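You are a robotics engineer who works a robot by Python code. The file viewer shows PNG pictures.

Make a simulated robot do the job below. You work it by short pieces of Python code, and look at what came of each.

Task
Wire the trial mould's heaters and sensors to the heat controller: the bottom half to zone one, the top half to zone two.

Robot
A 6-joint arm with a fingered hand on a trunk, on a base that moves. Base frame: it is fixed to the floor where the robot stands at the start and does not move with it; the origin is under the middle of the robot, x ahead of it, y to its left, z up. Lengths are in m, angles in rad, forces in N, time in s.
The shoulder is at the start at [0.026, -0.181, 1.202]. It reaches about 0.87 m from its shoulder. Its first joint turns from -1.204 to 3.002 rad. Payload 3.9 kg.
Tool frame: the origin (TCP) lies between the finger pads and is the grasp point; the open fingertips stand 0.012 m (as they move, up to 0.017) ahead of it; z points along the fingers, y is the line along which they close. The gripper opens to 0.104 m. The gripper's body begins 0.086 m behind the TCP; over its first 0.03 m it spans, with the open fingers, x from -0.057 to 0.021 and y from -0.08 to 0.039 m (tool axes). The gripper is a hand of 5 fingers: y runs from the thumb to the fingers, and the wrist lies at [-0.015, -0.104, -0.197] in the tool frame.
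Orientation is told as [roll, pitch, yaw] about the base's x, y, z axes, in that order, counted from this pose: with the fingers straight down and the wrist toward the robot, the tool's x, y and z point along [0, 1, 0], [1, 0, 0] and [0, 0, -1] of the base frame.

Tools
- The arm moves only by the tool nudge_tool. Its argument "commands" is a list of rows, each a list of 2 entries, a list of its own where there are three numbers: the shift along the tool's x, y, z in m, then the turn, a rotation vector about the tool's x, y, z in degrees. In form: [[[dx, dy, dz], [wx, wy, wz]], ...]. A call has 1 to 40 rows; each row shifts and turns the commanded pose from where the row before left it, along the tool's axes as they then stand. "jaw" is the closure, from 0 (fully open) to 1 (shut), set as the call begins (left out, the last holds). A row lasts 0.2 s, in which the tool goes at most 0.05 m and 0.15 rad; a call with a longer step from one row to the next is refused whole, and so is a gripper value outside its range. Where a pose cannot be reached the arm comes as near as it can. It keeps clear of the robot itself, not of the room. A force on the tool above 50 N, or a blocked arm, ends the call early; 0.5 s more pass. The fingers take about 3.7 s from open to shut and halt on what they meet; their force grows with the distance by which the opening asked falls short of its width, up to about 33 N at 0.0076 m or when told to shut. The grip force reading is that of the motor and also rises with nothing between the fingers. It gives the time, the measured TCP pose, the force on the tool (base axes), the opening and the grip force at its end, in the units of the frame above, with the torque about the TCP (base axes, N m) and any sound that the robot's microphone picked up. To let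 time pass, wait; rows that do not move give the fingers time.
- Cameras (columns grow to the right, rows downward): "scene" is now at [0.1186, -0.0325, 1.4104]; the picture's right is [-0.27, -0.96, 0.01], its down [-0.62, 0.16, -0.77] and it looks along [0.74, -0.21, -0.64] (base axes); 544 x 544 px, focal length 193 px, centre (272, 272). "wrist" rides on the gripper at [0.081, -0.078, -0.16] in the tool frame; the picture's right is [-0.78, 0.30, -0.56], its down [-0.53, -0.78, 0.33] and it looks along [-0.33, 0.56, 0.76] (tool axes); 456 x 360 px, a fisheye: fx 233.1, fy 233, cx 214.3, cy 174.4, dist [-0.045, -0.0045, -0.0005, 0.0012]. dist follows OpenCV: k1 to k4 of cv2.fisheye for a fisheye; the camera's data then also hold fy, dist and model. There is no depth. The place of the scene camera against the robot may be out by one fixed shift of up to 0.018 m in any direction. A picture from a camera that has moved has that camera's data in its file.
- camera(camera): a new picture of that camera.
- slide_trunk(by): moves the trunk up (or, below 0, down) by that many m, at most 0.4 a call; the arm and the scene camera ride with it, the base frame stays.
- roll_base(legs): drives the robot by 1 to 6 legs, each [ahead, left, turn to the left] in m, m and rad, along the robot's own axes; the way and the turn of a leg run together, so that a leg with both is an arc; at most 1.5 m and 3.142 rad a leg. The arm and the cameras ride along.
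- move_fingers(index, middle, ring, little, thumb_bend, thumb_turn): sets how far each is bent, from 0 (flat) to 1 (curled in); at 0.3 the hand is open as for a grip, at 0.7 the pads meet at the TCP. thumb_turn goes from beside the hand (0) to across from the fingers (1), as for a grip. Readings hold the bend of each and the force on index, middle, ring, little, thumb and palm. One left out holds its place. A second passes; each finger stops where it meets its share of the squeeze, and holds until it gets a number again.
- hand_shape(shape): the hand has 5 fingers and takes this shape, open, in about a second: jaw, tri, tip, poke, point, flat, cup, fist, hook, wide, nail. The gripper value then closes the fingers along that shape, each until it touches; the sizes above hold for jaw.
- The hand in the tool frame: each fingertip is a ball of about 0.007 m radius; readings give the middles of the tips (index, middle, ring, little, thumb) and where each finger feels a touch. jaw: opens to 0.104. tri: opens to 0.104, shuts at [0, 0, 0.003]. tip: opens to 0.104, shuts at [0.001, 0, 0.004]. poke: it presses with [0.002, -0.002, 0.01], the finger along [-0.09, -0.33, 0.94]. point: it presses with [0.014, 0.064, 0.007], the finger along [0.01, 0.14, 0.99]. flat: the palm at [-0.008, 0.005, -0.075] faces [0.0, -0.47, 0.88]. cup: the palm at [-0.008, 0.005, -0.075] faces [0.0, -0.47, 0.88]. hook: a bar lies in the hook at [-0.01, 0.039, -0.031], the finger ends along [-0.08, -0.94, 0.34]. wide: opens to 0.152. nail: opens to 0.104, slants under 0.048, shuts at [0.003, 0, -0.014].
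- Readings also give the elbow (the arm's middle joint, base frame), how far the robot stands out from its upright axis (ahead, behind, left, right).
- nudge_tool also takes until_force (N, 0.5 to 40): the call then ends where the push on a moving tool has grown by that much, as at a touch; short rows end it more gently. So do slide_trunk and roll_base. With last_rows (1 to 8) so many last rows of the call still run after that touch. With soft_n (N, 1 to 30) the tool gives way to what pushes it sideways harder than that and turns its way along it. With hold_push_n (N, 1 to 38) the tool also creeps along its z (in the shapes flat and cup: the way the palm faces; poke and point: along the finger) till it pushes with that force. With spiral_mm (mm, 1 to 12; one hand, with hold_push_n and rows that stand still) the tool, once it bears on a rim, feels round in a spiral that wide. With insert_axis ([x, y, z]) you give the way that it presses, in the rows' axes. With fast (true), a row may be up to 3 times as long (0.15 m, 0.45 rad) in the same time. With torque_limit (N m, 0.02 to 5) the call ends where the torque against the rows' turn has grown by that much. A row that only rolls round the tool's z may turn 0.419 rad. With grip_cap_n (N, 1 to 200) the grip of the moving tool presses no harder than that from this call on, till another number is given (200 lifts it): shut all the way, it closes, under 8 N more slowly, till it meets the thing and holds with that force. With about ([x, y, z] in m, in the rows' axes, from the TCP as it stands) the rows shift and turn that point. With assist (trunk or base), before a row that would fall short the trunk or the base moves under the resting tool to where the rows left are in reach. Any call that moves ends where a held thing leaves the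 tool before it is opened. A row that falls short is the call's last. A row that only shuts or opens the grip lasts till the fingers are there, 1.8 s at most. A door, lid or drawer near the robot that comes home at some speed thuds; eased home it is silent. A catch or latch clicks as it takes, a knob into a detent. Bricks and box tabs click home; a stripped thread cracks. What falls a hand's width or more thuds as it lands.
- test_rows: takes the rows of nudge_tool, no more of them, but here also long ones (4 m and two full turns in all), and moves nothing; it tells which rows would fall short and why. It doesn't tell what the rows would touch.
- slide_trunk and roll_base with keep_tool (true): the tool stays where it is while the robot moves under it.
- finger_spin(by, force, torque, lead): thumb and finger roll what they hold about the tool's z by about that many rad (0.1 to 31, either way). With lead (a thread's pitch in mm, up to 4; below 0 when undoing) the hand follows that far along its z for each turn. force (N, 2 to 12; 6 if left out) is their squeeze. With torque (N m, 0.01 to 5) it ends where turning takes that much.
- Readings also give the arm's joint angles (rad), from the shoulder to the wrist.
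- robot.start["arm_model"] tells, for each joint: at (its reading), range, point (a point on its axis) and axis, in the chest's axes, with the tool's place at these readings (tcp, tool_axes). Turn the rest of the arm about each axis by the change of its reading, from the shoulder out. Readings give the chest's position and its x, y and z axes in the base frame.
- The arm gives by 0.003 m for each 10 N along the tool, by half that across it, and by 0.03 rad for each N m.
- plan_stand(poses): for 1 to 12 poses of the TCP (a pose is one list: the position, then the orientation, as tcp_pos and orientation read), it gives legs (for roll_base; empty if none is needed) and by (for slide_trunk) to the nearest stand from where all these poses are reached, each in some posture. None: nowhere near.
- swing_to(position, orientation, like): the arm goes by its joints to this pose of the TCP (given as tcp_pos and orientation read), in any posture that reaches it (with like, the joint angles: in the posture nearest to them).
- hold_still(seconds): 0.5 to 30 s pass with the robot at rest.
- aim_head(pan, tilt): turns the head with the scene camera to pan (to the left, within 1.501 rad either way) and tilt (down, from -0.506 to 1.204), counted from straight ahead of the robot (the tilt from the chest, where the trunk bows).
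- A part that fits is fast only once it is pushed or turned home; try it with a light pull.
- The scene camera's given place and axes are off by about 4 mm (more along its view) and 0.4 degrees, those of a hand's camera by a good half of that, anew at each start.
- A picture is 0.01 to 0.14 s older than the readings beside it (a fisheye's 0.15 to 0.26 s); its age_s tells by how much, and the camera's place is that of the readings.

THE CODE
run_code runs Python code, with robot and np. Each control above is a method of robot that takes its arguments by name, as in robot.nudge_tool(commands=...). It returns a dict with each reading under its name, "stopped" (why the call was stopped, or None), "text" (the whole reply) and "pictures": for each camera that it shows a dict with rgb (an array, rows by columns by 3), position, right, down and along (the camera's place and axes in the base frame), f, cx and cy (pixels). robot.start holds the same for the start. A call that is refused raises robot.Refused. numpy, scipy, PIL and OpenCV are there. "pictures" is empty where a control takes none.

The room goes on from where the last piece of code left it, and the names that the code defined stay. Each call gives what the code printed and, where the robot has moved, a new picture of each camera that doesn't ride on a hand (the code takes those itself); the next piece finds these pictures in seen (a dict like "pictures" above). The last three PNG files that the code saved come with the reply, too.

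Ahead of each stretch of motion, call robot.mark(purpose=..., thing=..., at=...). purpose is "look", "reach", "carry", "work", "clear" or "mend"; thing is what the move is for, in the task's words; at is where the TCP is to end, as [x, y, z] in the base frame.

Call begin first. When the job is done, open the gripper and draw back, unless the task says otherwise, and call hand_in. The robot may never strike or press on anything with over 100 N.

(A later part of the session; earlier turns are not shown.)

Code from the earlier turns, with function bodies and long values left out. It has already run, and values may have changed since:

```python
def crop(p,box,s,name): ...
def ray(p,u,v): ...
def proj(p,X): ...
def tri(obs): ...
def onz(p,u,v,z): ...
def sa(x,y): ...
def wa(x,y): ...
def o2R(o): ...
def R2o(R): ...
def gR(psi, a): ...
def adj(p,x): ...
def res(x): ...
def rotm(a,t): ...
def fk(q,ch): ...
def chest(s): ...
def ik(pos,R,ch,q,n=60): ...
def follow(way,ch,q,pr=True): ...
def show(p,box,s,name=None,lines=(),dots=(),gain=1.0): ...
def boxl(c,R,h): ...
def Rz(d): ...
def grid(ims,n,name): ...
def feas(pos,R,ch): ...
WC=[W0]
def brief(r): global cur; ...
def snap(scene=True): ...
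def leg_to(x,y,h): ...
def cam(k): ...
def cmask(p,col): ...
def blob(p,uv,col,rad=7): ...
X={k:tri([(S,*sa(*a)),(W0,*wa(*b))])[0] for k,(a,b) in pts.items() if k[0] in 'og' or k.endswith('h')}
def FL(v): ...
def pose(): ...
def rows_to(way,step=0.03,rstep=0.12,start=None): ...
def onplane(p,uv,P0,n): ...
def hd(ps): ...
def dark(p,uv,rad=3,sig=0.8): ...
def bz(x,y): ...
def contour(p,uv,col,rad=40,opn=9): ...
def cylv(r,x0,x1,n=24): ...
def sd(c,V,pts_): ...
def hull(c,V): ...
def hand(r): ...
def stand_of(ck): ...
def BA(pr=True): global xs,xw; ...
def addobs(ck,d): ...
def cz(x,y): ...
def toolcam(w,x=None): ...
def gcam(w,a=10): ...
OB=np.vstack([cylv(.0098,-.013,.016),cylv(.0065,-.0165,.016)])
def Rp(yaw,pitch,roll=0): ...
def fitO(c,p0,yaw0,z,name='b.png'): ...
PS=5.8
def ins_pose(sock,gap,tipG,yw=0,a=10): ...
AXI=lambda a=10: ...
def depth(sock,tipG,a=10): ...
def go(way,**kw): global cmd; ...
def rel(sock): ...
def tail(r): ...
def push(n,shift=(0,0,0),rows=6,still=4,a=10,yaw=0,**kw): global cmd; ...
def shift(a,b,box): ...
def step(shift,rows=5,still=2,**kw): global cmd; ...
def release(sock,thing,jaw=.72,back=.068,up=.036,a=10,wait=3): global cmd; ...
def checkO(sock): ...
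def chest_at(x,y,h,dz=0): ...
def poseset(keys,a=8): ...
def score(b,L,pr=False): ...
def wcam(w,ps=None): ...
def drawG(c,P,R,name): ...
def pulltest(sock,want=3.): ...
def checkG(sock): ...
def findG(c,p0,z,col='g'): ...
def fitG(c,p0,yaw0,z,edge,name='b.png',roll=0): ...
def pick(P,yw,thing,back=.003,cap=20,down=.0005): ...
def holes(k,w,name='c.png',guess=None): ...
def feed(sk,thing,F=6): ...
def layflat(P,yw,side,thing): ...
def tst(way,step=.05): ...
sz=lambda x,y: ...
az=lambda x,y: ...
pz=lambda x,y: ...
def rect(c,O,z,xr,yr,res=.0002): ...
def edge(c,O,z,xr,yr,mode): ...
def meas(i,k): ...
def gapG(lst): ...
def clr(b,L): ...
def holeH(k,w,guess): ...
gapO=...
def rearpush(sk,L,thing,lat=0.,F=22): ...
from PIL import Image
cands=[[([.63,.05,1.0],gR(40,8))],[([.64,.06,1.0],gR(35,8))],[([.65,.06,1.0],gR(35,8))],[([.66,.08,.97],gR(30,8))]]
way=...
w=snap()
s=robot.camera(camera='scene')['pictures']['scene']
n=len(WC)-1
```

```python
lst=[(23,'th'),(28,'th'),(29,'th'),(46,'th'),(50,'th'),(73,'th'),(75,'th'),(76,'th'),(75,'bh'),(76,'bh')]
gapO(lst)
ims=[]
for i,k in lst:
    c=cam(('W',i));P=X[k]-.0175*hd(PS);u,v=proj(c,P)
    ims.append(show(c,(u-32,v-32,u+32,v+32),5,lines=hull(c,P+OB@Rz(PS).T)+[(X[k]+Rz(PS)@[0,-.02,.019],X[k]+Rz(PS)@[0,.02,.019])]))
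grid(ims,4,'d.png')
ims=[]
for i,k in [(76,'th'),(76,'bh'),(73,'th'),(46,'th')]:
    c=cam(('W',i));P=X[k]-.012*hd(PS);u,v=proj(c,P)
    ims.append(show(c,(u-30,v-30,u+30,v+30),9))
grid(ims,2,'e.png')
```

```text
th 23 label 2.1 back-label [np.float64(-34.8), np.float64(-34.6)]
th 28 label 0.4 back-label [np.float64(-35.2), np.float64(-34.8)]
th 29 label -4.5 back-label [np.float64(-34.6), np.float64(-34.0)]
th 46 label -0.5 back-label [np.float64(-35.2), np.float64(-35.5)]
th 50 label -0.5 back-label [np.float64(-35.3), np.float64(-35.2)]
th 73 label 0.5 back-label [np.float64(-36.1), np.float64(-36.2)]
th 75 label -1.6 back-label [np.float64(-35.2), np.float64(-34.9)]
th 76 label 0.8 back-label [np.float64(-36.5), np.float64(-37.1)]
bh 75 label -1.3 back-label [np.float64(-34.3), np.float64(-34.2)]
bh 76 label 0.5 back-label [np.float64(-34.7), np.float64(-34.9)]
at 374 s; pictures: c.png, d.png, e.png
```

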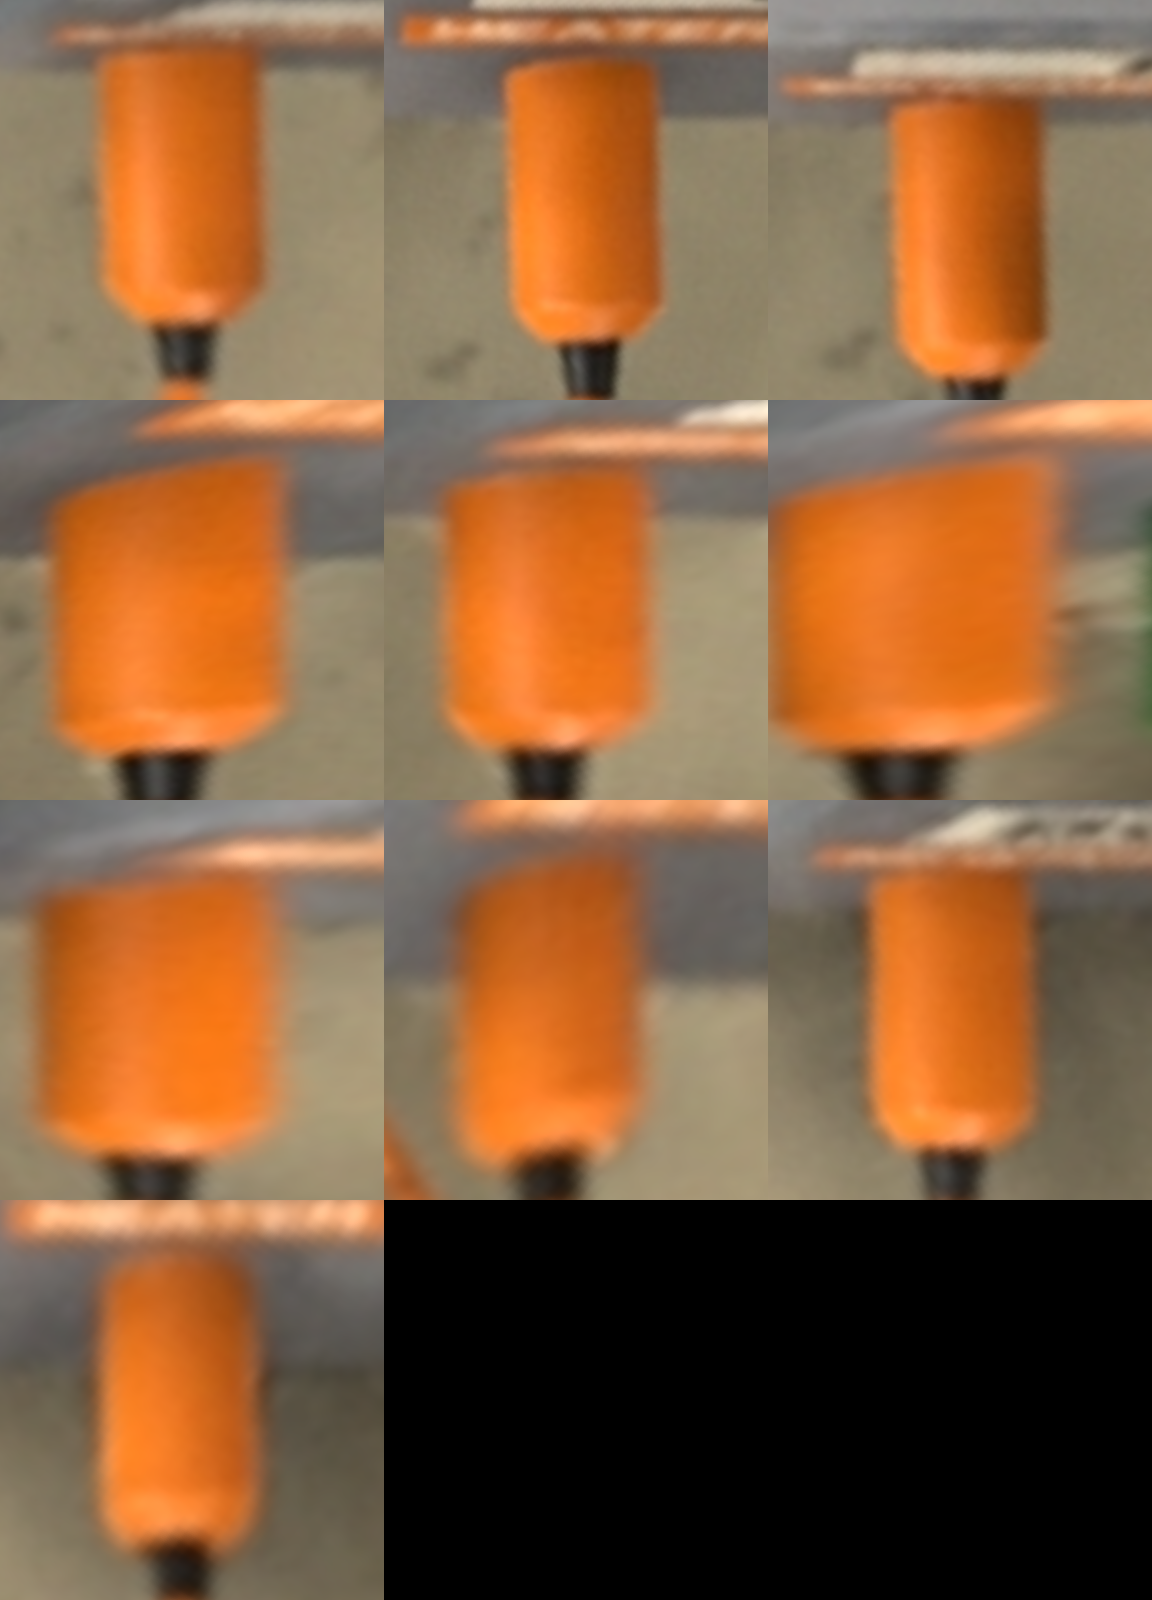

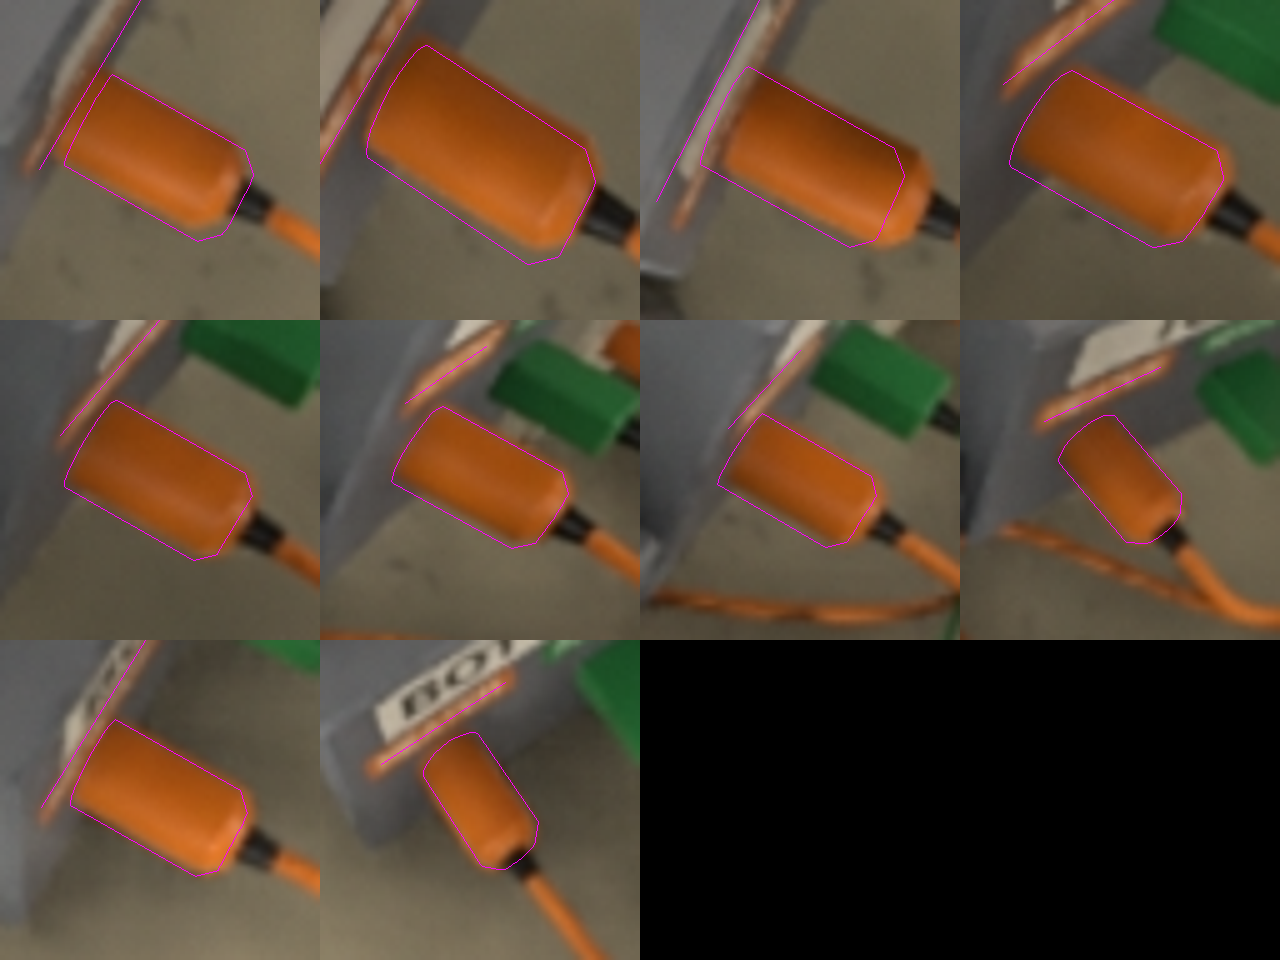

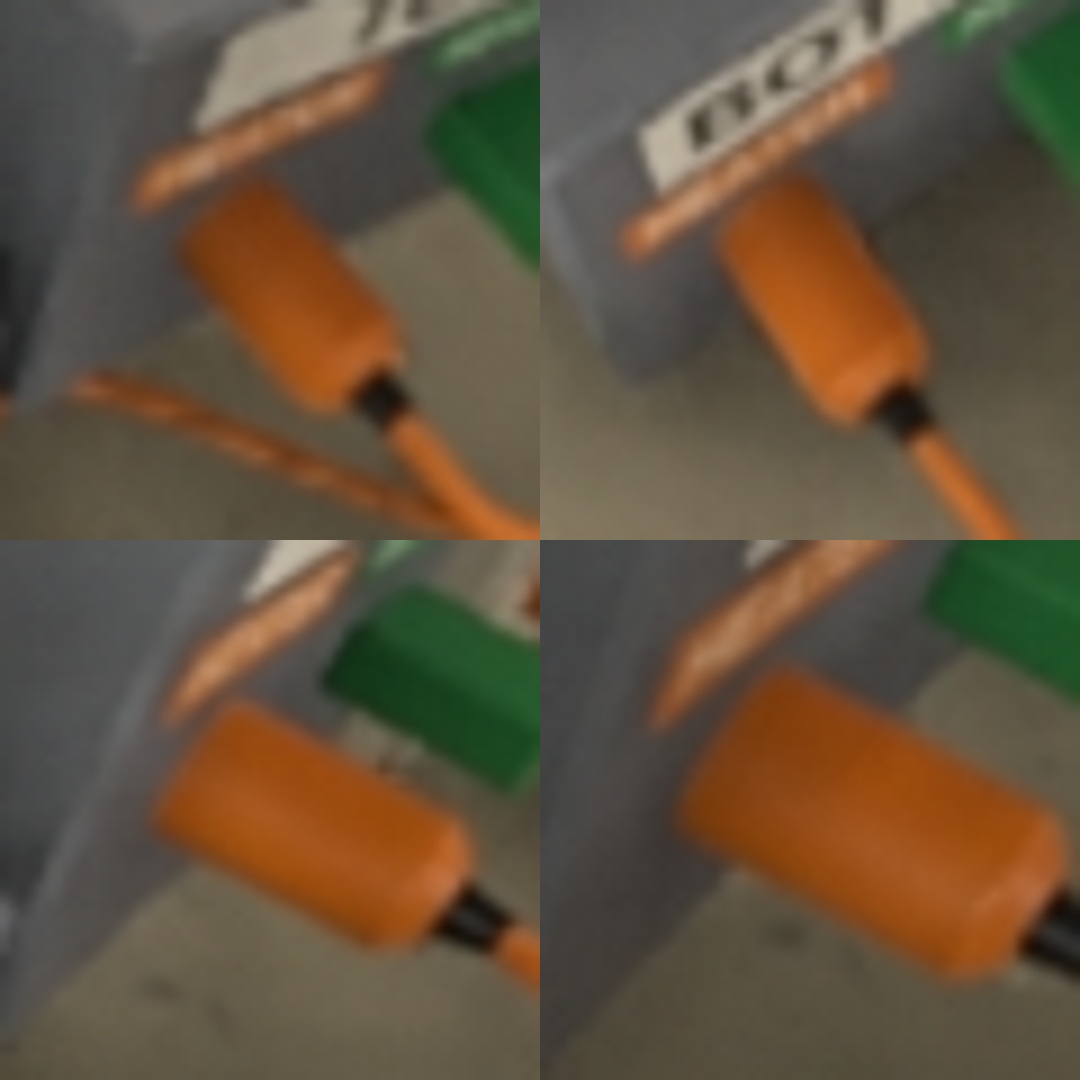

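Request:
hand_in()

```text
Handed in.
```

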